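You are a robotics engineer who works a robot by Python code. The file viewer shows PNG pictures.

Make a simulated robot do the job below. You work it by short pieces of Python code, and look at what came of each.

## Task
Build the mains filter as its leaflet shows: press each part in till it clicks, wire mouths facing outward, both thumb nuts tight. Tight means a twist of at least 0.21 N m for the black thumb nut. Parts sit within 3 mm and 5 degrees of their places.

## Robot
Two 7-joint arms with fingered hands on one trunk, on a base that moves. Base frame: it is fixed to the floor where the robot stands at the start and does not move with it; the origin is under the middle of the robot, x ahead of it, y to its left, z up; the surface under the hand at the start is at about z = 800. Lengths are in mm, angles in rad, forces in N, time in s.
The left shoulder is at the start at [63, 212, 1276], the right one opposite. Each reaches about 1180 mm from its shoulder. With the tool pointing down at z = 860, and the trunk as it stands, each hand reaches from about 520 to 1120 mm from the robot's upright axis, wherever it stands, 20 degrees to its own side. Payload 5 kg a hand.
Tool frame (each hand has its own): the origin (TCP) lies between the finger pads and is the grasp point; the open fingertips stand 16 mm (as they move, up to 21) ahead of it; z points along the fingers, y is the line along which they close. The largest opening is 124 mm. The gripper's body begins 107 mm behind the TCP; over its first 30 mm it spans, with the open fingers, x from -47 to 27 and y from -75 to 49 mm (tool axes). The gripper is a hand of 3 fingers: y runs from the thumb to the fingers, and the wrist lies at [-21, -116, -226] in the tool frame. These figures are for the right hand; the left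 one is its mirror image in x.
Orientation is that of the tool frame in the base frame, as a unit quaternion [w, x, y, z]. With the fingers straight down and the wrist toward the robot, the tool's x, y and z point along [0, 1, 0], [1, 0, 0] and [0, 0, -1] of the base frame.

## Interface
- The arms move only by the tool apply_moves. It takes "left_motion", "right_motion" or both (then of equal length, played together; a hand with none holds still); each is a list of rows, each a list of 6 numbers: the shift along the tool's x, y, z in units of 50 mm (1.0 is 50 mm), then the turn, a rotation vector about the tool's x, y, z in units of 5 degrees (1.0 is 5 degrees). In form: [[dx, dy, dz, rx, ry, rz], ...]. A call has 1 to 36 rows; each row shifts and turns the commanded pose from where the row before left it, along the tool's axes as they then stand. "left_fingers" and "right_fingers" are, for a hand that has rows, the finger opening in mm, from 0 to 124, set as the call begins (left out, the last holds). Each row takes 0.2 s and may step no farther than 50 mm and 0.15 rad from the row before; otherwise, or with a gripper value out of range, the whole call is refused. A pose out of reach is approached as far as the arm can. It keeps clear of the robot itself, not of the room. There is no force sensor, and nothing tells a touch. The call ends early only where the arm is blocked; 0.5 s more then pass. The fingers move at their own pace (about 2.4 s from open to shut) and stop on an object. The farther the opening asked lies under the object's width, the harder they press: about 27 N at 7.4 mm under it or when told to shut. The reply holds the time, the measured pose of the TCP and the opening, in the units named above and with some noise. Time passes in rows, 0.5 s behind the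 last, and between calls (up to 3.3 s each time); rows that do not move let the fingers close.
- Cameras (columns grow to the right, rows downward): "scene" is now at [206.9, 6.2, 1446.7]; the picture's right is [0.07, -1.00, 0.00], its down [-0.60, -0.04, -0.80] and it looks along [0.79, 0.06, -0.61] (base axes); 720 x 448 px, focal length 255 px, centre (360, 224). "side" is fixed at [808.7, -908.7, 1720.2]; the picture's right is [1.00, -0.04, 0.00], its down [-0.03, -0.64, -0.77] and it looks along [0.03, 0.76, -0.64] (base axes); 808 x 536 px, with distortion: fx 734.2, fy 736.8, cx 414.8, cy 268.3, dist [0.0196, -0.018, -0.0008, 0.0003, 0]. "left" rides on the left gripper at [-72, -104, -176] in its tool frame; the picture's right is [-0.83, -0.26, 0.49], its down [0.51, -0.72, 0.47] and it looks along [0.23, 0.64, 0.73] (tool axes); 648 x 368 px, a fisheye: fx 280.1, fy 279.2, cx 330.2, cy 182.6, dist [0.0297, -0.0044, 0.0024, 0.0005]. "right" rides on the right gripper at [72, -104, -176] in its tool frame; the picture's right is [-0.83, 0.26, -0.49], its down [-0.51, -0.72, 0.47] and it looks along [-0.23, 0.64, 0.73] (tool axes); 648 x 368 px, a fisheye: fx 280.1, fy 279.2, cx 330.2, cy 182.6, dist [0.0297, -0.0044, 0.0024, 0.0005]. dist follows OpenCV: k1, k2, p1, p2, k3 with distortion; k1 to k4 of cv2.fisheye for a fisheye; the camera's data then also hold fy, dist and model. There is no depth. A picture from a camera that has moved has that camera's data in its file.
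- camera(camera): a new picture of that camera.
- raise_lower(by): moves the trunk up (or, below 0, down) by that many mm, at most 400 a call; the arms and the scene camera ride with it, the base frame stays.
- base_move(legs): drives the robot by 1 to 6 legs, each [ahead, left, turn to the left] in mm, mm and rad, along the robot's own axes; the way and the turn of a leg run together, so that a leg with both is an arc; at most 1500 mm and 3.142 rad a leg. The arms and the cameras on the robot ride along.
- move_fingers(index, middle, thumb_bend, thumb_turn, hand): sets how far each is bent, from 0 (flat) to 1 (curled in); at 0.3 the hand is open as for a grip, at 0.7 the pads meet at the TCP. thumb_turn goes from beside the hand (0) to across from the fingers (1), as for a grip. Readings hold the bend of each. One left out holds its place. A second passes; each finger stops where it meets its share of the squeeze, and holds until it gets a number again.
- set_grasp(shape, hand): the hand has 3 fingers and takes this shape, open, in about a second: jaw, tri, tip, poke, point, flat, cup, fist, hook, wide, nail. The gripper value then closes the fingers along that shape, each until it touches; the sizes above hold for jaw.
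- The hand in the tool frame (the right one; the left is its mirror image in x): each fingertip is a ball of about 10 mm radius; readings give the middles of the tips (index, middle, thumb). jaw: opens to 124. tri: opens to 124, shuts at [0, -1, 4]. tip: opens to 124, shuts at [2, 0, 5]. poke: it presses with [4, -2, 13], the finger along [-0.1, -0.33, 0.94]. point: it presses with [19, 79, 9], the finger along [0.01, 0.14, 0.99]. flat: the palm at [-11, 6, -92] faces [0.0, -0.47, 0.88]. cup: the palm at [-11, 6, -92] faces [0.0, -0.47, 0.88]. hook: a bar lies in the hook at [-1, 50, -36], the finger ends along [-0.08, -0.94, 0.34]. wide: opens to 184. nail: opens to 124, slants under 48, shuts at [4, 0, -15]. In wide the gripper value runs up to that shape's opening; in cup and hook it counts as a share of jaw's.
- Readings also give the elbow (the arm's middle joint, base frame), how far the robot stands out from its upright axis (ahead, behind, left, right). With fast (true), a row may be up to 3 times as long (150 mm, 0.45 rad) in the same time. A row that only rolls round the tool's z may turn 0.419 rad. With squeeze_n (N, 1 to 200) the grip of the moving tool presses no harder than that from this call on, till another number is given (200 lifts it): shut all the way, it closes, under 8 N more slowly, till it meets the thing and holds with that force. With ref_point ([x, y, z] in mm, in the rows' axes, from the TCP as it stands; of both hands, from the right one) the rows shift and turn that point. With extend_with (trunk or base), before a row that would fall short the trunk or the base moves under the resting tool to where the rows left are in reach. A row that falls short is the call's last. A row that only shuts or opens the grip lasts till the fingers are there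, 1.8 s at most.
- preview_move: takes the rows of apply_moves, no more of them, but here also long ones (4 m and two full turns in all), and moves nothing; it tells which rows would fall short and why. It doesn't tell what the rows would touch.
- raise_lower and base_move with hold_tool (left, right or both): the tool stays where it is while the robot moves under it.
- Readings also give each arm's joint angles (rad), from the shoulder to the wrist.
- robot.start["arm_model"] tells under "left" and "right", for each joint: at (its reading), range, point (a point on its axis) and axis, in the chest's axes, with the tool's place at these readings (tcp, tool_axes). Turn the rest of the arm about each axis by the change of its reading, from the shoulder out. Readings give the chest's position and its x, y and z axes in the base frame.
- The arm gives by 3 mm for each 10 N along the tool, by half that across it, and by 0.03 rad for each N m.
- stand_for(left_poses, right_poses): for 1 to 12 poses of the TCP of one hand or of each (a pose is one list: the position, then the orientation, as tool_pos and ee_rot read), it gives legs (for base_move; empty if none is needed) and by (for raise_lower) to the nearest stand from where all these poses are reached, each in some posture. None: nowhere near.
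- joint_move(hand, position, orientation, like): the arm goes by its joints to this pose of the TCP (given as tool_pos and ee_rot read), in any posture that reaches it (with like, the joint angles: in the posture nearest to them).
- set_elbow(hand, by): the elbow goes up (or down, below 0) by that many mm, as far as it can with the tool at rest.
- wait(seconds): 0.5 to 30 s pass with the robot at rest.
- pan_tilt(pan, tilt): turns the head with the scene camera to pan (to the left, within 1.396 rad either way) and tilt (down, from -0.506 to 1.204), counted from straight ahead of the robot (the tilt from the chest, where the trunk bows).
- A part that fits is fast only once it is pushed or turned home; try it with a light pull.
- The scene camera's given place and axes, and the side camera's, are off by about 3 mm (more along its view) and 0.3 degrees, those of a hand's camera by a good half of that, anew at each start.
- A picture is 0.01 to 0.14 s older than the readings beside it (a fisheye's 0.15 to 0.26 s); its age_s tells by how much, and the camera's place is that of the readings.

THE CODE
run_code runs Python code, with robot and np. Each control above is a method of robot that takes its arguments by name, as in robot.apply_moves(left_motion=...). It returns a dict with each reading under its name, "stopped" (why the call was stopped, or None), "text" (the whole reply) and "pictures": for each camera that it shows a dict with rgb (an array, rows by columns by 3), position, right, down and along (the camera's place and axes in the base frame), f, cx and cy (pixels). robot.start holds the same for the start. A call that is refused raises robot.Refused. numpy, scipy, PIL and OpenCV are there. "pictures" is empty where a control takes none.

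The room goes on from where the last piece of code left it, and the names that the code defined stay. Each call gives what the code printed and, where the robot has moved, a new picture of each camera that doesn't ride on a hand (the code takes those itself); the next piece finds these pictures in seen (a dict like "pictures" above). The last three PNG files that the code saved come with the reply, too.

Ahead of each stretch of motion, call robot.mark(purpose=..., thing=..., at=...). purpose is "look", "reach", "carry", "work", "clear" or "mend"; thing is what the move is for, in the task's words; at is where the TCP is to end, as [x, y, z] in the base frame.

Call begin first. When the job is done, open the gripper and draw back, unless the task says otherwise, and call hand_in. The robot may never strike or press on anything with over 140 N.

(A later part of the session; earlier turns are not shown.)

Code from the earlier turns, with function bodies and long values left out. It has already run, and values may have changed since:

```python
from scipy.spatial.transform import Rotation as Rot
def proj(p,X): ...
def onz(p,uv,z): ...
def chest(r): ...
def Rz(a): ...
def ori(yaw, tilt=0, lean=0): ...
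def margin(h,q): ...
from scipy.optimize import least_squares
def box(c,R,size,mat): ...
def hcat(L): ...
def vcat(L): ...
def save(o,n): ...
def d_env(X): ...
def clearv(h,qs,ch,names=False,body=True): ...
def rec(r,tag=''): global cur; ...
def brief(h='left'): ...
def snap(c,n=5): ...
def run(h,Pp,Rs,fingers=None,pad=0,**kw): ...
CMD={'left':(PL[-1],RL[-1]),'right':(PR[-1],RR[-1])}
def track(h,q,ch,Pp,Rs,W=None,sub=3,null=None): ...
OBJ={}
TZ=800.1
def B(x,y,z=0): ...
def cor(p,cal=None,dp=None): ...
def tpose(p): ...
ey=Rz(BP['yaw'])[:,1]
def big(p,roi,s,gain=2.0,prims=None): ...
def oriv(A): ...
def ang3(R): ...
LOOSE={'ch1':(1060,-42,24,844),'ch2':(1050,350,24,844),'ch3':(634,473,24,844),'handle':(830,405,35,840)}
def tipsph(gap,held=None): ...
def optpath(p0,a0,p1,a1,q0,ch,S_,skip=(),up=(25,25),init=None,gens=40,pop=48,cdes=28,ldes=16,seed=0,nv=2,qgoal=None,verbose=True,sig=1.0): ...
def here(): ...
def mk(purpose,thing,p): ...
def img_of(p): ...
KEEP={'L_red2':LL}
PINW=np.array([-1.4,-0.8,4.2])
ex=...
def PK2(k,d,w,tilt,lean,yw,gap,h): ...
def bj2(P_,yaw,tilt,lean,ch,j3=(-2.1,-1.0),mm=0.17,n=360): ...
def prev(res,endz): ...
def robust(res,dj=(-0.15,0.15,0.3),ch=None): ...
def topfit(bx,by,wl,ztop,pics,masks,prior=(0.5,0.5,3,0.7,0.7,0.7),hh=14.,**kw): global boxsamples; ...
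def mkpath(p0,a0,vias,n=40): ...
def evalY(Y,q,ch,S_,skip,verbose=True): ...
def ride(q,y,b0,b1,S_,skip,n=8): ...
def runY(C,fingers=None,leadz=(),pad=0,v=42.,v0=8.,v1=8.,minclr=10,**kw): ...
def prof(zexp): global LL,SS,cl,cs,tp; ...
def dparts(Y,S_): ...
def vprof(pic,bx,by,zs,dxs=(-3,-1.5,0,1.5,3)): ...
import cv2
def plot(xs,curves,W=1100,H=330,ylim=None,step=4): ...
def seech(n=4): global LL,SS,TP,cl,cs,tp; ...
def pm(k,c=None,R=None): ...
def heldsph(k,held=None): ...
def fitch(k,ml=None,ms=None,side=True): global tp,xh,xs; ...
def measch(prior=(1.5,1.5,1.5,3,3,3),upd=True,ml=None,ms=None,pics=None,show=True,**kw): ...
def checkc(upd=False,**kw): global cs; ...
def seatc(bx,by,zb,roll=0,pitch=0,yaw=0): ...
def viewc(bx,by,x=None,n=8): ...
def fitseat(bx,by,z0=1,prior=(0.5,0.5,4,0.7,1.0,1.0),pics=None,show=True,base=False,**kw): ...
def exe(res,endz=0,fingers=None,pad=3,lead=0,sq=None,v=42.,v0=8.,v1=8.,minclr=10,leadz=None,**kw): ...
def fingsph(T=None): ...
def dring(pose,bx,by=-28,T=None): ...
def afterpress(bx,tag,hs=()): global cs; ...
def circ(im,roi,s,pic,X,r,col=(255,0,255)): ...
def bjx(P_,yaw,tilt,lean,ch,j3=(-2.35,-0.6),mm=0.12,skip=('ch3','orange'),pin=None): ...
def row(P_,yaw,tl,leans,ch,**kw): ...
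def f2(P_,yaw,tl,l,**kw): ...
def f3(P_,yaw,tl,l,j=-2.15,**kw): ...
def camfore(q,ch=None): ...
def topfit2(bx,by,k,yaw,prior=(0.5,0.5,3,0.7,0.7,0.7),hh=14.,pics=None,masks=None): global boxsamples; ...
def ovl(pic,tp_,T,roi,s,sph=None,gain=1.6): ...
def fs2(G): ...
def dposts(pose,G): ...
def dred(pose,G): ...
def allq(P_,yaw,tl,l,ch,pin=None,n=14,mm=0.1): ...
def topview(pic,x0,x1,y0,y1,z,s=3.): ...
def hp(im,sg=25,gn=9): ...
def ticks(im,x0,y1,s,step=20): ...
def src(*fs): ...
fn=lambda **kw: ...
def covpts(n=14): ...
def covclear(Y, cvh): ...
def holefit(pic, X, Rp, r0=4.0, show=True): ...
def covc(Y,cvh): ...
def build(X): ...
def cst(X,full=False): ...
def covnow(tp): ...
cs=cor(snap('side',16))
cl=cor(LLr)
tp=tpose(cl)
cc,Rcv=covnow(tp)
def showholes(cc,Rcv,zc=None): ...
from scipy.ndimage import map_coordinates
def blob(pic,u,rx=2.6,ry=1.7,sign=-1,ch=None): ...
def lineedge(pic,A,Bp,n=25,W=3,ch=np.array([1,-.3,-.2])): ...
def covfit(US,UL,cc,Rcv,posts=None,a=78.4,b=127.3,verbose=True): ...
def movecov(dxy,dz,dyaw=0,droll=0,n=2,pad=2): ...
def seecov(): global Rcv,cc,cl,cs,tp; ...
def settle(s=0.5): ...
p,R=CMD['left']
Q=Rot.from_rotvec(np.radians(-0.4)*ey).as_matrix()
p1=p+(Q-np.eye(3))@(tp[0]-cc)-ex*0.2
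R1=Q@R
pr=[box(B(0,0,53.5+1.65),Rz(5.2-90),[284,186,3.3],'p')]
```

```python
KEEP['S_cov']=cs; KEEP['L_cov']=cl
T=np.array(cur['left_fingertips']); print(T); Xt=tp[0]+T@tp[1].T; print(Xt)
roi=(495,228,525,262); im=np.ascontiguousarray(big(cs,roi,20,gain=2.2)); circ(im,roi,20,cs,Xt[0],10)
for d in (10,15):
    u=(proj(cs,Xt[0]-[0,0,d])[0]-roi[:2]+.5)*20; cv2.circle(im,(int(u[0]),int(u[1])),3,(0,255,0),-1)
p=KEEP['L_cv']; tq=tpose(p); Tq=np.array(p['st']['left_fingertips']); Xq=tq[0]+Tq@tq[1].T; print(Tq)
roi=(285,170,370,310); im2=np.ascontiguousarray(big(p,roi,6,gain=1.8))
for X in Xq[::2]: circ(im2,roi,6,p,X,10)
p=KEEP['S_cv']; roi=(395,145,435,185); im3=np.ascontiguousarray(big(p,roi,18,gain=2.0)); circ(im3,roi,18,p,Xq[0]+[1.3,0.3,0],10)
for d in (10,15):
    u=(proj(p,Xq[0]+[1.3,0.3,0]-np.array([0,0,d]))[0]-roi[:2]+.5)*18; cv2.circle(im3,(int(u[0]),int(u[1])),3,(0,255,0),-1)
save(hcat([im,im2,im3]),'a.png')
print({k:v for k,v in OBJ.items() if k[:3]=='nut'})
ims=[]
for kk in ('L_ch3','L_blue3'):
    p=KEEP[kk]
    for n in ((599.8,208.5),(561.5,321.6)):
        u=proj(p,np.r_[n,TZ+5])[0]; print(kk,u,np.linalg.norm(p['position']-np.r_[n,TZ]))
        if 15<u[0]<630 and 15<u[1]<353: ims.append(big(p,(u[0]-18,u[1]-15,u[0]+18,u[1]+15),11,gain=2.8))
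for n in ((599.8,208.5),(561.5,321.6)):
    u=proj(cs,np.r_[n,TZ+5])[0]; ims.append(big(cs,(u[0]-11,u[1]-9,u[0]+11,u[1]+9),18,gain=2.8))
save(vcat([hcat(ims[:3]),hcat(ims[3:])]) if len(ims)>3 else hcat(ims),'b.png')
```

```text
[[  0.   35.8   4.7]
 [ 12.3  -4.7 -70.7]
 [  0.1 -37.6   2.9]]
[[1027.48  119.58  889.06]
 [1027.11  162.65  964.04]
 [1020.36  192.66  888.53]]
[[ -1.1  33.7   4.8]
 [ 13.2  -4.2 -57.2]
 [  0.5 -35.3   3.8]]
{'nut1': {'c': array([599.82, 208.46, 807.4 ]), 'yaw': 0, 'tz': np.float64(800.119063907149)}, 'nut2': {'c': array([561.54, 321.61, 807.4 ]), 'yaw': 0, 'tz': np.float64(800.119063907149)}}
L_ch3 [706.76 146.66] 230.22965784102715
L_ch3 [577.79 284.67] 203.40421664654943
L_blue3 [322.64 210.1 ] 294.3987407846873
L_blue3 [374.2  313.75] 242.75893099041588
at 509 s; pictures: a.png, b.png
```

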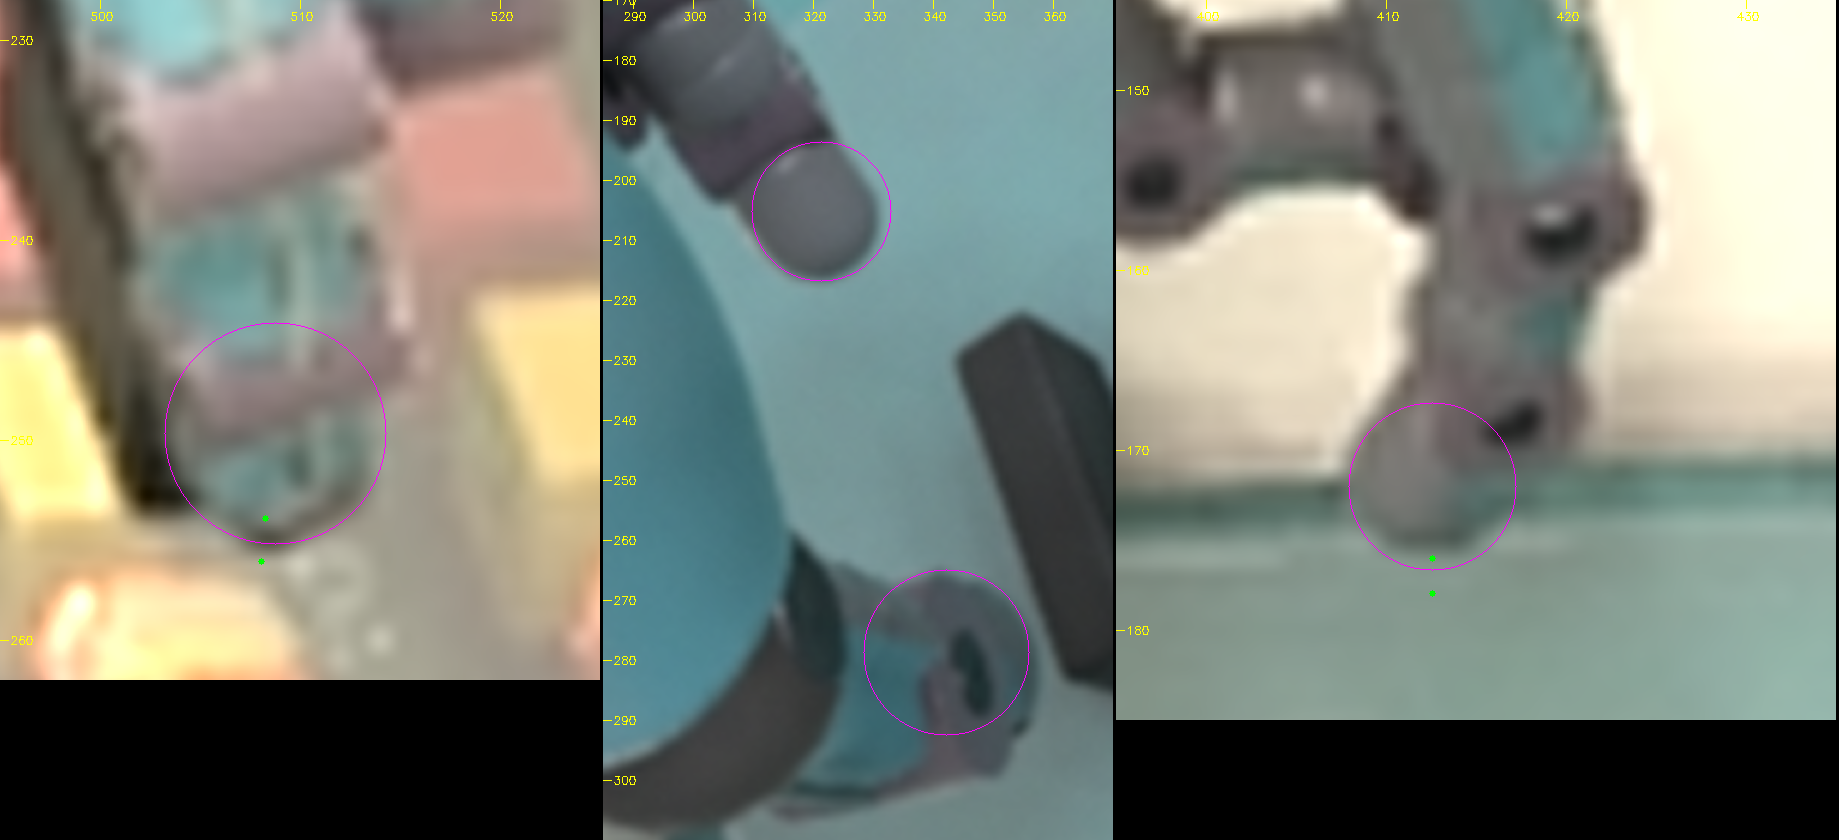

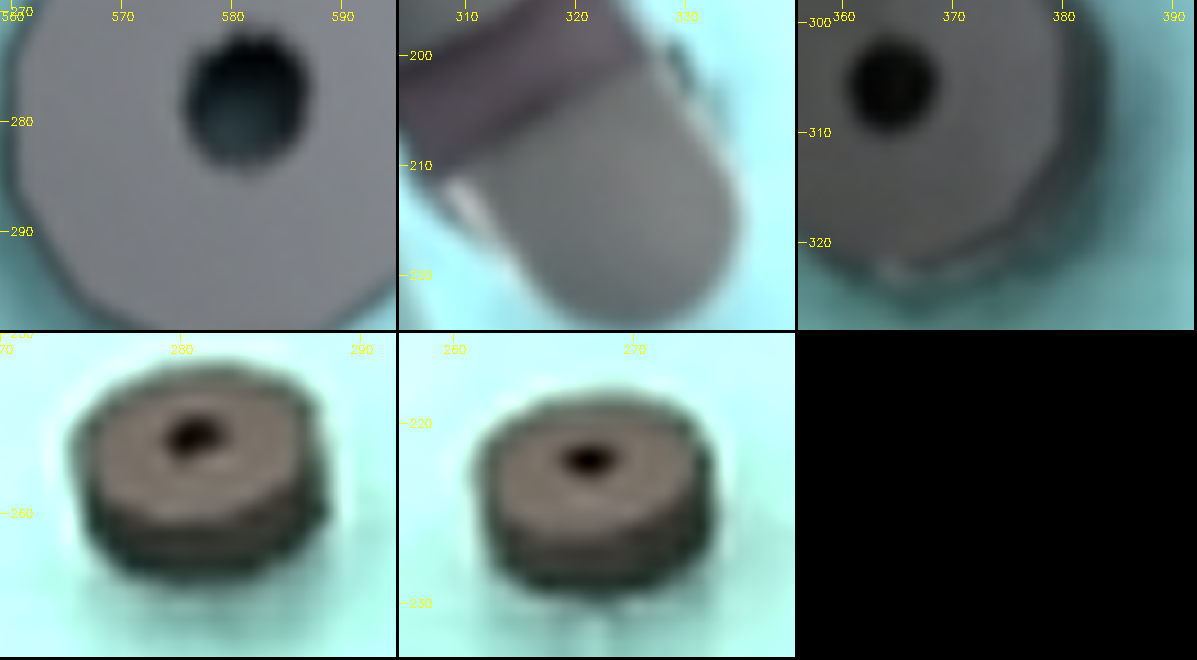

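```python
ZC=872.4  # cover top
ST={'nl':B(-78.1,127.6,0)*[1,1,0],'fr':B(78.1,-127.3,0)*[1,1,0]}; print(ST)
def fmodel(g):
    h=g/2
    return np.array([(-1,h+9,5,10),(-4,h+18,-5,10),(3,h+18,-5,10),(-5,0.6*h+34,-34,11),(3,0.6*h+34,-34,11),(-2,0.3*h+31,-55,14),(20,36,-47,12),(18,8,-42,12),(20,28,-70,15),
                     (0,-h-10,3.5,11),(0,-h-19,-9,14),(0,-0.6*h-36,-35,19),(0,-0.3*h-45,-65,23)],float)
def handclr(P_,A_,g,pin=PINW):
    R_=oriv(A_); S_=fmodel(g); X=(P_[:,None]+np.einsum('nij,kj->nki',R_,S_[:,:3])); D=d_env(X.reshape(-1,3))[:,:3].min(1).reshape(len(P_),-1)-S_[:,3]
    return D.min(1),D.argmin(1)
def sweep(P0,tl,ln,ch,y0,ys,g=33,j3=(-2.0,-1.0)):
    r=bjx(P0,y0,tl,ln,ch,j3=j3,skip=('handle',),pin=PINW)
    if r is None: return None
    out={}
    for yy in ([y for y in ys if y>=y0],[y for y in ys if y<y0][::-1]):
        if not yy: continue
        A_=np.array([(y,tl,ln) for y in yy],float); R_=oriv(A_); P_=P0-R_@PINW
        qs=track('left',r[2],ch,P_,R_,sub=4); c,nm=clearv('left',qs,ch,True); mg=margin('left',qs); hc,hi=handclr(P_,A_,g)
        for i,y in enumerate(yy): out[y]=(c[i],nm[i],hc[i],hi[i],mg[i],qs[i])
    return out
def showsweep(o,ys): return ' '.join('%3.0f%s'%(min(o[y][0],o[y][2]),'!' if o[y][4]<0.12 else ('f' if o[y][2]<o[y][0] else o[y][1][0])) for y in ys)
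ch=chest(cur); ys=list(range(-180,141,10))
print(' '*12+' '.join('%4d'%y for y in ys))
for tl,ln in((0,0),(0,-10),(0,10),(0,-20),(0,20)):
    o=sweep(ST['nl']+[0,0,ZC+11],tl,ln,ch,-80,ys); print('nl %3d %3d :'%(tl,ln),o and showsweep(o,ys))
ys=list(range(-180,21,10)); print(' '*12+' '.join('%4d'%y for y in ys))
for tl,ln in((0,0),(0,-10),(0,-20),(0,-30),(0,-40),(8,-20),(8,-30)):
    o=sweep(ST['fr']+[0,0,ZC+11],tl,ln,ch,-80,ys); print('fr %3d %3d :'%(tl,ln),o and showsweep(o,ys))
```

```text
{'nl': array([932.77, 275.48,   0.  ]), 'fr': array([1111.45,   35.8 ,    0.  ])}
            -180 -170 -160 -150 -140 -130 -120 -110 -100  -90  -80  -70  -60  -50  -40  -30  -20  -10    0   10   20   30   40   50   60   70   80   90  100  110  120  130  140
nl   0   0 :  54!  51!  49!  51w  57w  66w  72b  73b  72w  67w  64b  60b  40c  18c  -3c -13c -11c  -5c  -1!  -8! -10w -10w  -7w  -2w   6w  19w  35w  53w  56b  58b  63b  68b  65c
nl   0 -10 :  51!  52!  58!  67!  73b  74b  73w  67w  64b  60b  59b  46c  21c  -3c -24c -22c -16!  -7!  -9! -10w  -7w  -2w   6w  19w  35w  53w  56b  59b  63b  63c  52c  46c  45c
nl   0  10 :  53!  46!  40w  35w  34w  37w  45w  56w  69b  68w  59w  53w  51w  49c  30c  14c   4c   4c   8c  -1! -14! -17! -18! -19! -18w -13w  -3w  13w  31w  53w  56b  60b  66!
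nl   0 -20 :  45!  54!  66!  59!  55!  57c  53w  54w  52b  53b  57b  36c   9c -19c -22c -25! -16w -18w -18w -15w  -7w   6w  23w  41b  40b  43b  47b  54b  50c  37c  28c  25c  26c
nl   0  20 :  52w  39w  29w  19w  12w  10w  12w  24w  38!  49w  55w  43w  35w  32w  33w  37b  30c  17c  11c  13c   0! -17! -19! -21! -22! -19! -11!  -7!   4!  21!  45!  44!  50!
            -180 -170 -160 -150 -140 -130 -120 -110 -100  -90  -80  -70  -60  -50  -40  -30  -20  -10    0   10   20
fr   0   0 : -83! -25! -23! -88! -16! -192!  -4! -69w -50w -29w  -8p   0p  -0f  -4f  -6f  -8p -10p -11! -11p  -9p  -7f
fr   0 -10 : -561! -74! -44! -15! -41! -68! -50w -30w -10w   8p  15p  13f   8f   4f   0!  -4!  -7!  -9! -10! -10!  -9!
fr   0 -20 : -26! -22! -35!  -9! -62w -39w -17w   6w  24p  32p  28f  22f  16f  11!   5!  -0!  -4!  -8! -10! -11! -11!
fr   0 -30 : -64! -66! -58! -51! -39! -12w  15w  25f  30f  34f  33f  28f  22!  16!   9!   4!  -2!  -6! -10! -12! -13!
fr   0 -40 : -74! -43! -29!  -3! -19!  12w  21f  26f  25b  21b  23b  29f  24!  18!  13!   7!   1!  -5!  -9! -13! -15!
fr   8 -20 : -16f -77! -63! -47w -31w -13w   5w  23p  28p  33p  27f  20f  13f   7!   1!  -4!  -9! -12! -15! -16! -16!
fr   8 -30 : -65! -35! -56! -33! -11w  13w  20f  26f  30f  34f  34f  28f  18!  13!   6!  -0!  -6! -11! -14! -17! -18!
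at 509 s; pictures: none, as the robot has not moved
```

```python
ys=list(range(-165,136,15)); print(' '*13+' '.join('%11d'%y for y in ys[::2]))
for n in('nut1','nut2'):
    P0=np.r_[OBJ[n]['c'][:2],TZ+11]
    for ln in(10,0,-15,-30):
        print(n,'%4d :'%ln,' '.join(f3(P0,y,0,ln,skip=('handle',n),pin=PINW) for y in ys[::2]))
        print(' '*17,' '.join(f3(P0,y,0,ln,skip=('handle',n),pin=PINW) for y in ys[1::2]))
```

```text
-165        -135        -105         -75         -45         -15          15          45          75         105         135
nut1   10 :  -9/ 99 wle  -5/ 99 wle  22/ 99 ple  26/ 89 ple  14/ 85 ple  10/ 94 ple  14/ 87 ple  27/ 70 ple  43/ 58 ple      -           -     
                  -11/ 99 wle  16/ 99 fle      -       19/ 86 ple  11/ 88 ple  11/ 96 ple  20/ 78 ple  35/ 63 ple      -           -     
nut1    0 :   4/ 99 wle  31/ 99 wle  44/ 96 ple  32/ 88 ple  19/ 92 ple  12/ 99 ple  14/ 94 ple  23/ 76 ple  38/ 63 ple  33/ 59 cle      -     
                   11/ 99 wle  37/ 99 ple  40/ 91 ple  25/ 89 ple      -       12/ 99 ple  18/ 85 ple  30/ 69 ple  46/ 59 ple      -     
nut1  -15 :      -       51/ 94 tle  57/ 84 ple  41/ 86 ple  26/ 99 ple  15/ 99 ple  12/ 99 ple      -       30/ 69 ple -17/ 59 cle -17/ 61 cle
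                   40/ 98 tle  58/ 87 pta  49/ 83 ple  33/ 93 ple  20/ 99 ple  13/ 99 ple  14/ 94 ple  23/ 77 ple   4/ 63 cle -24/ 59 cle
nut1  -30 :      -           -           -       49/ 84 ple  31/ 99 ple  17/ 99 ple      -       10/ 94 ple -15/ 75 cle -11/ 60 wle -33/ 55 wle
                       -           -           -       40/ 96 ple  23/ 99 ple  12/ 99 ple   9/ 99 ple  14/ 85 ple  -8/ 67 cle -26/ 56 wle
nut2   10 :  37/ 87 wle  50/ 70 bLw      -      -10/ 58 bLw -11/ 70 bLw  13/ 87 bLw      -       57/ 99 pta  57/ 99 pta      -           -     
                   38/ 78 wle      -       -1/ 56 bLw -14/ 63 bLw      -       31/ 96 bLw  57/ 99 pta  57/ 99 pta  57/ 95 pta      -     
nut2    0 :      -       32/ 76 bLw   5/ 63 bLw  -5/ 59 bLw   7/ 66 bLw  35/ 82 bLw  58/ 99 pta  58/ 99 pta  58/ 96 pta  58/ 88 pta      -     
                       -       17/ 69 bLw  -2/ 59 bLw  -2/ 61 bLw  22/ 73 bLw  52/ 91 bLw  58/ 99 pta  58/ 99 pta  58/ 91 pta  44/ 89 cle
nut2  -15 :      -           -       -7/ 69 bLw   5/ 59 bLw      -       58/ 73 pta  58/ 90 pta  58/ 94 pta  58/ 84 pta  11/ 87 cle  43/ 99 cle
                       -       -5/ 77 bLw  -4/ 63 bLw      -       53/ 66 bLw  58/ 81 pta  58/ 98 pta  58/ 87 pta  32/ 83 cle      -     
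nut2  -30 :      -           -           -       13/ 60 bLw  56/ 55 pta  55/ 63 ple  56/ 74 pta  56/ 73 pta  13/ 70 cle -15/ 84 cle  15/ 99 wle
                       -           -           -       35/ 56 bLw  56/ 58 pta  56/ 71 pta  56/ 78 pta  48/ 69 cle -17/ 75 cle  14/ 96 wle
at 509 s; pictures: none, as the robot has not moved
```

```python
LOOSE.pop('handle',None)
for i,(x,y) in enumerate([(x,y) for x in(-55,0,55) for y in(-105,-52,0,52,105)]): LOOSE['cov%d'%i]=(*B(x,y,0)[:2],50,ZC)
for i,y in enumerate((-20,0,20)): LOOSE['hd%d'%i]=(*B(0,y,0)[:2],11,ZC+24)
HD=('hd0','hd1','hd2')
N1=np.r_[OBJ['nut1']['c'][:2],TZ+11]; N2=np.r_[OBJ['nut2']['c'][:2],TZ+11]
q,p0,a0,ch=here()
over=np.r_[60,60,0,0,230,0,0,0,0,0,250,0,0,0]
round_=np.r_[40,60,-20,120,80,10,0,0,-20,130,100,10,0,0]
import time; t0=time.time()
RES={}
for nm,P_,a1 in(('n1',N1,(-95,0,0)),('n2',N2,(5,0,0))):
    b=None
    for i,init in enumerate((over,round_)):
        r_=optpath(p0,a0,P_-ori(*a1)@PINW,a1,q,ch,tipsph(62),('nut1','nut2'),up=(35,45),init=init,gens=45,seed=i)
        if b is None or r_['cost']<b['cost']: b=r_
    RES[nm]=b; print(nm,b['cost'],time.time()-t0); print(b['Y'][::4].round(0))
```

```text
cost 765 len 696 zmax 1109 | clr min 26 end 30 low 20 | margin 0.57 J6max -0.91 | qend [ 1.31  1.63 -1.94  1.78  2.25 -0.91 -2.03]
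cost 790 len 679 zmax 933 | clr min 24 end 30 low 18 | margin 0.57 J6max -0.91 | qend [ 1.28  1.63 -1.91  1.78  2.26 -0.91 -2.04]
n1 765.3677807043656 21.289682388305664
[[1025.  155.  891.  -85.   -2.   -6.]
 [1003.  158.  953.  -85.   -2.   -6.]
 [ 929.  168. 1019.  -85.   -2.   -6.]
 [ 850.  177. 1082.  -85.   -2.   -6.]
 [ 801.  181. 1109.  -85.   -1.   -6.]
 [ 769.  183. 1093.  -86.   -1.   -6.]
 [ 724.  188. 1035.  -88.   -1.   -4.]
 [ 659.  198.  949.  -92.   -0.   -2.]
 [ 609.  206.  878.  -95.   -0.   -0.]]
cost 1075 len 762 zmax 1115 | clr min 26 end 58 low 21 | margin 0.17 J6max -0.28 | qend [ 1.83  2.11 -2.39  1.94  1.05 -0.28  0.2 ]
cost 994 len 655 zmax 965 | clr min 26 end 58 low 18 | margin 0.18 J6max -0.25 | qend [ 1.79  2.09 -2.38  1.94  1.   -0.25  0.26]
n2 994.4625531836691 43.3576979637146
[[1025.  155.  891.  -85.   -2.   -6.]
 [1009.  171.  936.  -81.    1.   -5.]
 [ 954.  227.  947.  -69.    9.   -1.]
 [ 884.  289.  957.  -53.   19.    1.]
 [ 819.  329.  964.  -40.   24.    1.]
 [ 758.  346.  964.  -28.   23.   -1.]
 [ 690.  346.  951.  -16.   18.   -2.]
 [ 619.  335.  924.   -4.    9.   -2.]
 [ 570.  325.  885.    4.    1.   -0.]]
at 509 s; pictures: none, as the robot has not moved
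```

```python
res=RES['n1']; res=optpath(p0,a0,res['p1'],res['a1'],q,ch,tipsph(64),('nut1','nut2'),up=(35,45),init=res['x'],gens=25,sig=0.3,cdes=32)
print(res['Y'][::3].round(0)); print(res['c'].round(0)); robust(res); prev(res,45); print([camfore(q_) for q_ in res['qs'][::7]])
```

```text
cost 774 len 703 zmax 1112 | clr min 30 end 30 low 21 | margin 0.57 J6max -0.91 | qend [ 1.32  1.63 -1.95  1.78  2.25 -0.91 -2.03]
[[1025.  155.  891.  -85.   -2.   -6.]
 [1015.  156.  942.  -85.   -2.   -6.]
 [ 970.  161.  986.  -85.   -2.   -6.]
 [ 908.  167. 1041.  -85.   -2.   -6.]
 [ 849.  174. 1087.  -85.   -2.   -6.]
 [ 808.  179. 1110.  -86.   -1.   -6.]
 [ 779.  182. 1108.  -86.   -1.   -6.]
 [ 752.  186. 1081.  -87.   -1.   -5.]
 [ 716.  191. 1032.  -88.   -1.   -4.]
 [ 670.  198.  969.  -91.   -0.   -3.]
 [ 628.  204.  908.  -93.   -0.   -1.]
 [ 603.  207.  868.  -95.   -0.   -0.]]
[43. 68. 72. 78. 84. 90. 89. 94. 99. 85. 69. 52. 38. 31. 30. 30. 31. 31. 31. 31. 32. 34. 36. 38. 40. 42. 44. 46. 48. 50. 51. 52. 52. 52. 51. 30.]
-0.15 [52. 77. 81. 84. 91. 90. 89. 94. 99. 85. 69. 59. 55. 56. 58. 60. 61. 61. 59. 55. 51. 47. 45. 47. 49. 52. 55. 58. 60. 60. 60. 60. 59. 59. 59. 43.]
0.15 [33. 60. 64. 70. 77. 86. 89. 94. 99. 85. 69. 59. 55. 56. 58. 60. 61. 61. 59. 55. 51. 47. 45. 47. 49. 52. 55. 58. 60. 60. 60. 59. 59. 59. 59. 43.]
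0.3 [25. 49. 55. 61. 70. 80. 89. 94. 99. 85. 69. 59. 55. 56. 58. 60. 61. 61. 59. 55. 51. 47. 45. 47. 49. 52. 55. 58. 60. 60. 60. 59. 59. 59. 59. 43.]
18 every row is in reach
left fingertips at the last pose, as now bent (base frame): [[596.0, 173.0, 857.0], [613.0, 211.0, 933.0], [603.0, 246.0, 859.0]]
[(array([61., 87., 70., 77.]), [70, 150, 189, 279, 349]), (array([69., 81., 78., 69.]), [70, 150, 189, 279, 349]), (array([78., 72., 86., 59.]), [70, 150, 189, 279, 349]), (array([75., 75., 84., 62.]), [70, 150, 189, 279, 349]), (array([56., 90., 66., 81.]), [70, 150, 189, 279, 349]), (array([ 31., 102.,  42.,  96.]), [70, 150, 189, 279, 349])]
at 509 s; pictures: scene, side
```

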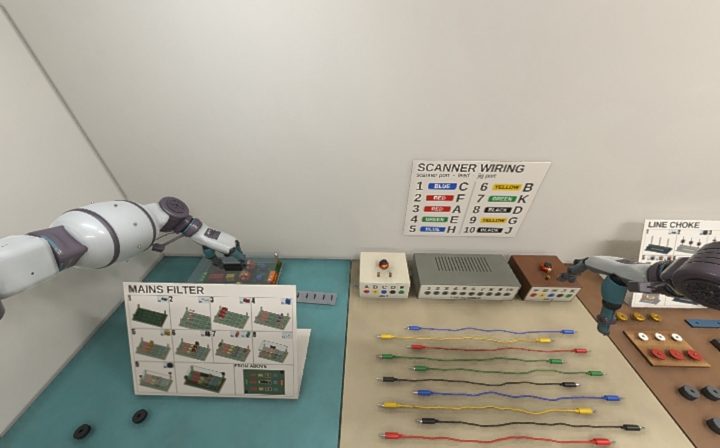

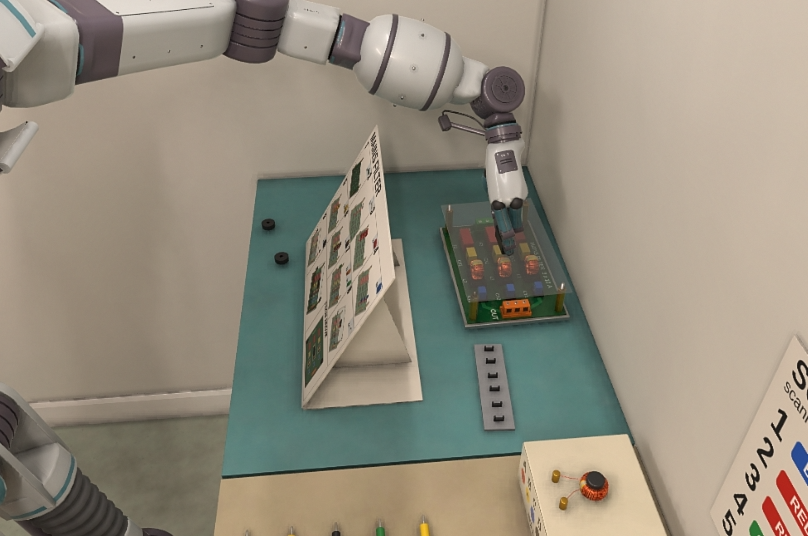

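```python
mk('reach','thumb nut',res['p1'])
r=exe(res,endz=45,fingers=64,leadz=(0.2,0.6),pad=3); YAW=-95
cl=cor(snap('left',8)); cs=cor(snap('side',10)); tp=tpose(cl); print(tp[0],ang3(tp[1]),CMD['left'][0])
KEEP['L_n1']=cl; KEEP['S_n1']=cs
save(big(cl,(0,0,648,368),2,gain=1.5),'a.png')
pr=[box(B(0,0,53.5+1.65),Rz(5.2-90),[284,186,3.3],'p')]
save(big(cs,(430,180,590,320),7,gain=1.5,prims=pr),'c.png')
```

```text
rows 18 minclr 45 pip/leaflet margin 0.58 dq 0.12 pred [ 1.35  1.7  -1.89  1.85  2.21 -0.99 -1.96]
t 514.6 stop None | left [599.8, 207.4, 861.6] gap 63.6 q [ 1.33  1.71 -1.87  1.85  2.2  -0.98 -1.96] E [290.6, 349.5, 1373.2] clr 59 fore/Lwall chest [307.4, -340.5, 1372.8]
[598.34 207.23 861.72] [-95.21   0.43  -0.3 ] [601.14 207.54 862.1 ]
at 515 s; pictures: scene, side, a.png, c.png
```

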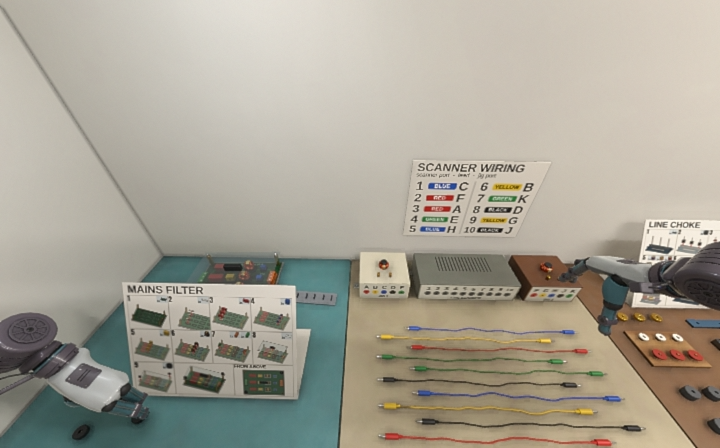

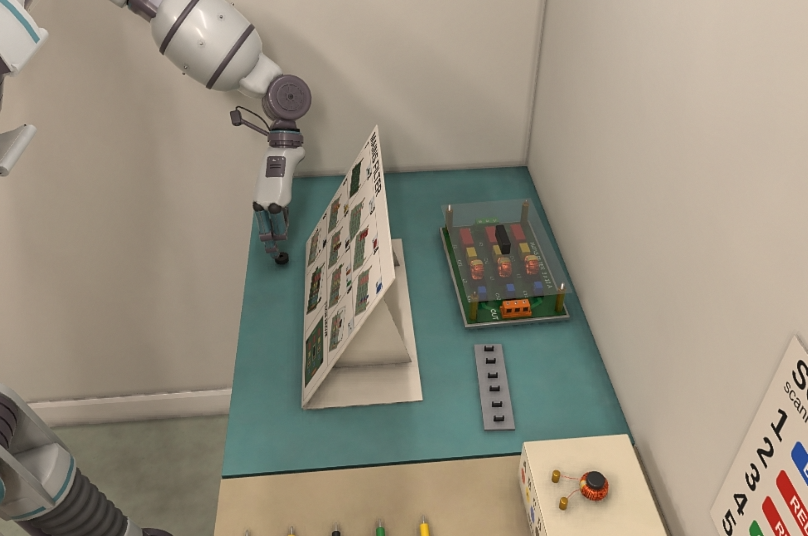

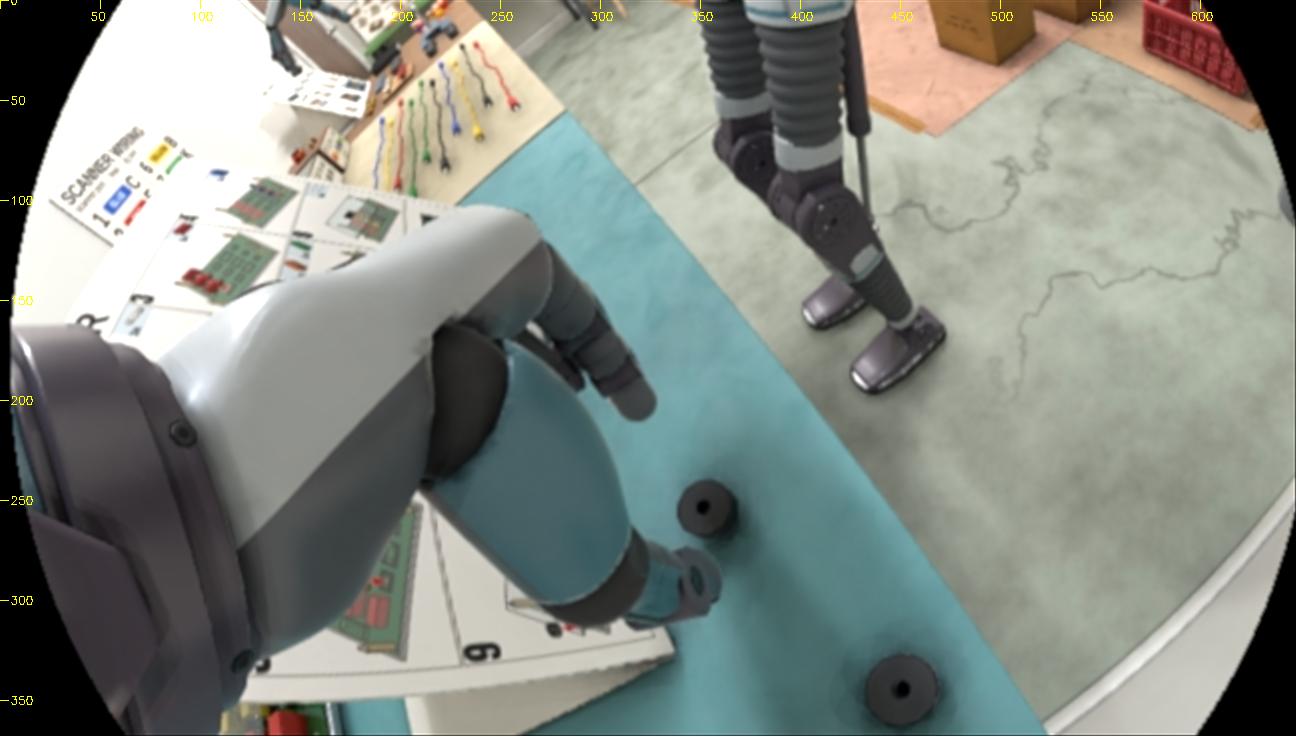

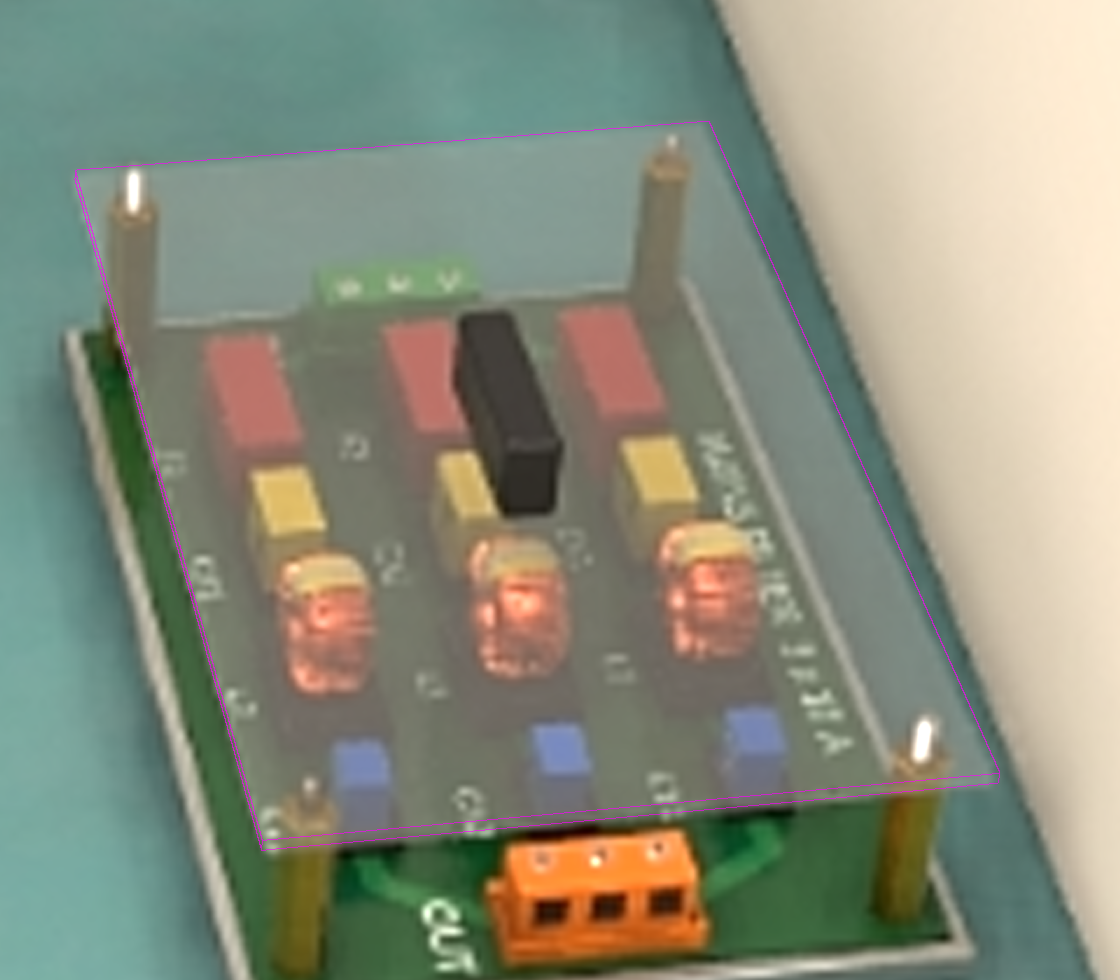

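```python
def nutverts(c,R,r,h,ph,n=12):
    a=np.radians(ph)+np.arange(n)*2*np.pi/n; L=np.c_[np.cos(a)*r,np.sin(a)*r]
    return c+np.c_[L,np.full(n,h/2)]@R.T, c+np.c_[L,np.full(n,-h/2)]@R.T
def drawnut(pic,c,R,r,h,ph,hw=20,s=14,gain=2.6,rh=3.3,ctr=None,draw=True):
    u=proj(pic,c)[0] if ctr is None else ctr; roi=[int(u[0]-hw),int(u[1]-hw),int(u[0]+hw),int(u[1]+hw)]; H_,W_=pic['rgb'].shape[:2]
    if roi[3]>H_: roi[1]-=roi[3]-H_; roi[3]=H_
    im=np.ascontiguousarray(big(pic,roi,s,gain=gain))
    if not draw: return im
    T_,B_=nutverts(c,R,r,h,ph); f=lambda X:((proj(pic,X)-roi[:2]+.5)*s).round().astype(np.int32)
    for p_ in f(T_): cv2.circle(im,tuple(int(v) for v in p_),2,(255,0,255),-1)
    for p_ in f(B_): cv2.circle(im,tuple(int(v) for v in p_),2,(255,255,0),-1)
    a=np.linspace(0,2*np.pi,16,endpoint=False)
    for p_ in f(c+np.c_[np.cos(a)*rh,np.sin(a)*rh,0*a+h/2]@R.T): cv2.circle(im,tuple(int(v) for v in p_),1,(0,255,255),-1)
    return im
I3=np.eye(3)
save(vcat([hcat([drawnut(cl,np.r_[OBJ[n]['c'][:2],TZ+5.5],I3,13,11,0,hw=23,draw=d) for d in(False,True)]) for n in('nut1','nut2')]),'a.png')
save(hcat([drawnut(p,np.r_[OBJ[n]['c'][:2],TZ+5.5],I3,13,11,0,hw=11,s=22) for p,n in((KEEP['S_cov'],'nut1'),(KEEP['S_cov'],'nut2'),(cs,'nut1'))]),'b.png')
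```

```text
at 515 s; pictures: a.png, b.png
```

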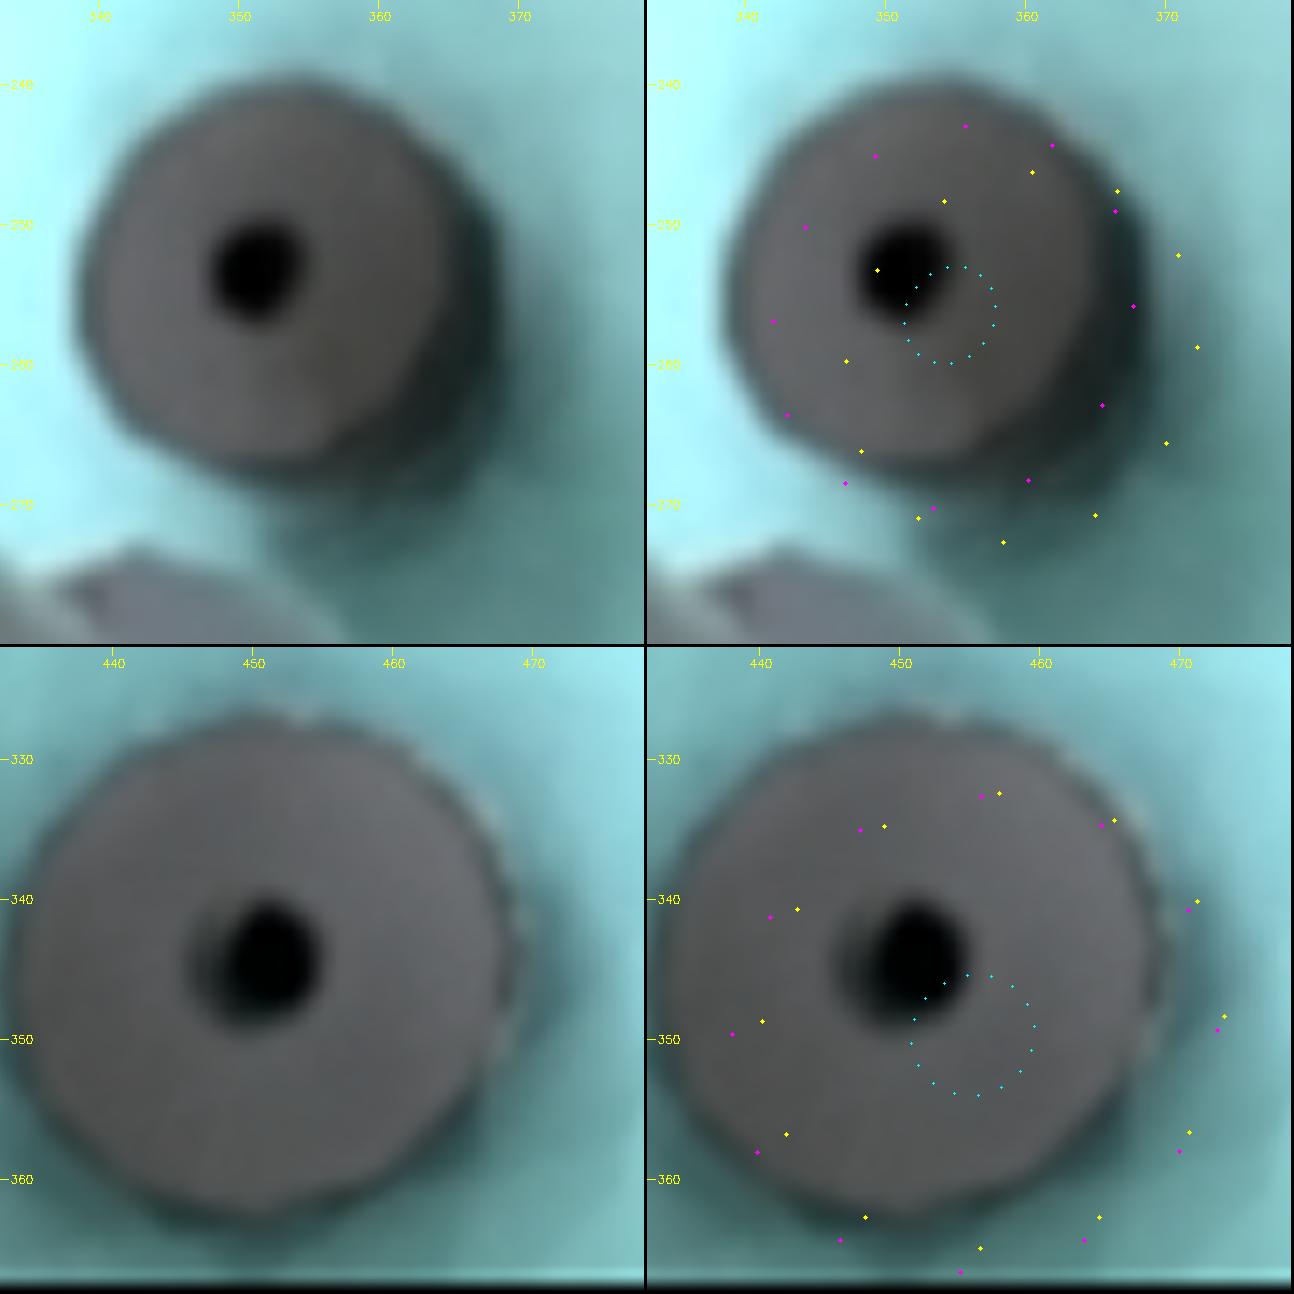

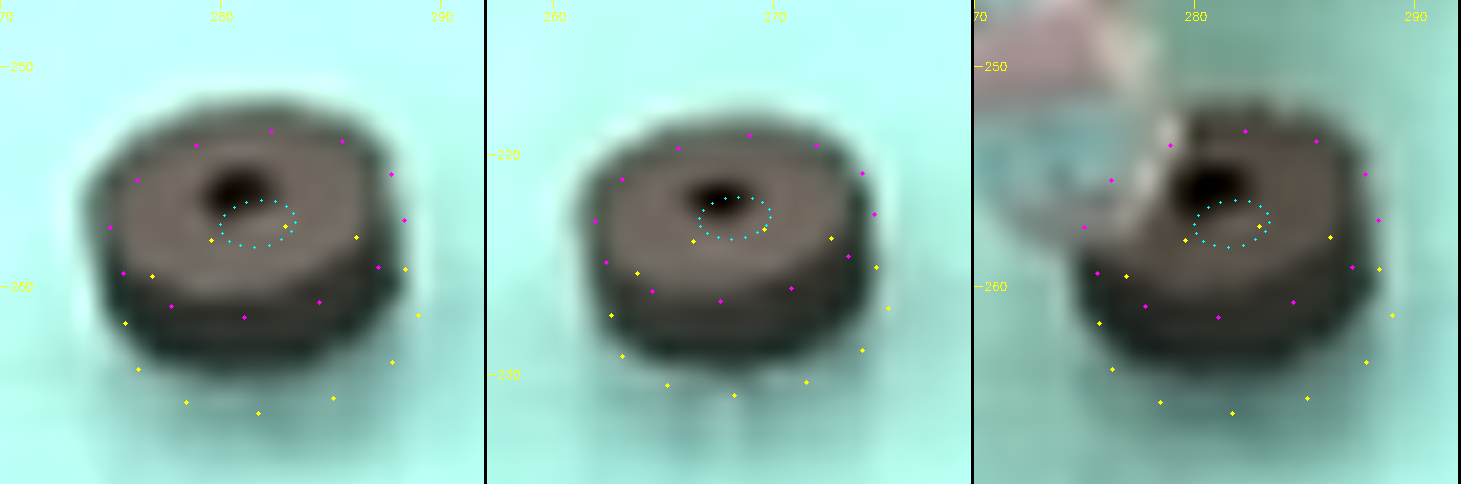

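```python
from scipy.spatial import ConvexHull
def hull2(pic,x):
    T_,B_=nutverts(x[:3],Rot.from_rotvec(np.radians([x[6],x[7],0])).as_matrix(),x[3],x[4],x[5]); U=proj(pic,np.r_[T_,B_]); h=ConvexHull(U); return h.equations,U[h.vertices]
def siledges(pic,x,W=3.,n=72,minc=14,occ=None):
    eq,V=hull2(pic,x); im=img_of(pic).astype(float); g=im@[.1,.55,.35]; out=[]
    seg=np.r_[V,V[:1]]; s=np.r_[0,np.cumsum(np.linalg.norm(np.diff(seg,axis=0),axis=1))]; n=int(min(n,s[-1]/1.2))
    for t in np.linspace(0,s[-1],n,endpoint=False):
        u=np.array([np.interp(t,s,seg[:,k]) for k in(0,1)]); nr=eq[(eq[:,:2]@u+eq[:,2]).argmax(),:2]; d=np.arange(-W,W+.01,.2); U=u+d[:,None]*nr
        if U[:,1].max()>g.shape[0]-2 or (occ is not None and (occ(U[0]) or occ(U[-1]))): continue
        pr=map_coordinates(g,[U[:,1],U[:,0]],order=3,prefilter=False); gr=np.gradient(pr,.2); i=gr[2:-2].argmax()+2
        if pr[-1]-pr[0]<minc or i in(2,len(d)-3): continue
        den=gr[i-1]-2*gr[i]+gr[i+1]; e=d[i]+(0.1*(gr[i-1]-gr[i+1])/den if den<0 else 0); out.append((*(u+e*nr),min(1,gr[i]/14)))
    return np.array(out)
def nutfit(pics,x0,free=(0,1,2,3,4,5),pri=(3,3,2,1,1.5,30,5,5),holes=None,occs=None,Ws=(5,3.5,2.5,2.2),verbose=True):
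    x=np.array(x0,float); x0=x.copy(); fr=list(free); occs=occs or [None]*len(pics); pri=np.array(pri,float)
    for W in Ws:
        E=[siledges(p,x,W if p['cam']!='side' else min(W,2.4),occ=o) for p,o in zip(pics,occs)]
        def f(v):
            y=x.copy(); y[fr]=v; o=[]
            for i,(p,e) in enumerate(zip(pics,E)):
                if len(e):
                    eq,_=hull2(p,y); r=(e[:,:2]@eq[:,:2].T+eq[:,2]).max(1)/0.25; o.append(np.sign(r)*np.sqrt(2*np.log1p(r**2/2))*e[:,2]*0.6)
                if holes and holes[i] is not None: o.append((proj(p,y[:3]+Rot.from_rotvec(np.radians([y[6],y[7],0])).apply([0,0,y[4]/2]))[0]-holes[i])/0.2)
            return np.concatenate(o+[((y-x0)/pri)[fr]])
        best=None
        for ph in((0,10,20) if 5 in fr else (0,)):
            v=x.copy(); v[5]+=ph; s=least_squares(f,v[fr],diff_step=None)
            if best is None or s.cost<best.cost: best=s
        x[fr]=best.x
    sd=np.sqrt(np.diag(np.linalg.inv(best.jac.T@best.jac)))
    if verbose: print('nut',x,'sd',sd,'cost %.1f'%best.cost,[len(e) for e in E])
    return x,E
def shownut(pics,x,E,hw=None):
    ims=[]
    for p,e in zip(pics,E):
        hw_,s=(11,26) if p['cam']=='side' else (24,12); u=proj(p,x[:3])[0]; im=drawnut(p,x[:3],Rot.from_rotvec(np.radians([x[6],x[7],0])).as_matrix(),x[3],x[4],x[5],hw=hw_,s=s); r0=np.array([int(u[0]-hw_),int(u[1]-hw_)])
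        r0[1]-=max(0,int(u[1]+hw_)-p['rgb'].shape[0])
        for a in e: cv2.circle(im,tuple(int(v) for v in (a[:2]-r0+.5)*s),1,(0,255,0),-1)
        ims.append(im)
    return hcat(ims)
Sx=KEEP['S_cov']; NX={}; ims=[]
for n,hl,hs in(('nut1',(351.2,253.3),(280.7,255.8)),('nut2',(450.3,344.8),(267.4,222.0))):
    hl=blob(cl,hl,3.4,3.4) if n=='nut1' else np.array(hl); c_=onz(cl,hl[None],TZ+11)[0]; print(n,hl,c_)
    x,E=nutfit([cl,Sx],[*c_[:2],TZ+5.5,13,11,0,0,0],holes=[hl,None]); NX[n]=x; ims.append(shownut([cl,Sx],x,E)); print('bottom',x[2]-x[4]/2-TZ)
save(vcat(ims),'a.png')
```

```text
nut1 [351.09 253.39] [601.37 204.56 812.9 ]
nut [600.12 206.47 811.67  13.65   9.99  -8.24   0.     0.  ] sd [0.08 0.12 0.18 0.09 0.44 1.63] cost 7.7 [58, 36]
bottom 4.777043560872812
nut2 [450.3 344.8] [562.87 316.93 812.9 ]
nut [562.43 316.82 812.12  13.75   9.82   5.37   0.     0.  ] sd [0.12 0.13 0.26 0.15 0.57 3.06] cost 7.2 [30, 34]
bottom 5.310699613803081
at 515 s; pictures: a.png
```

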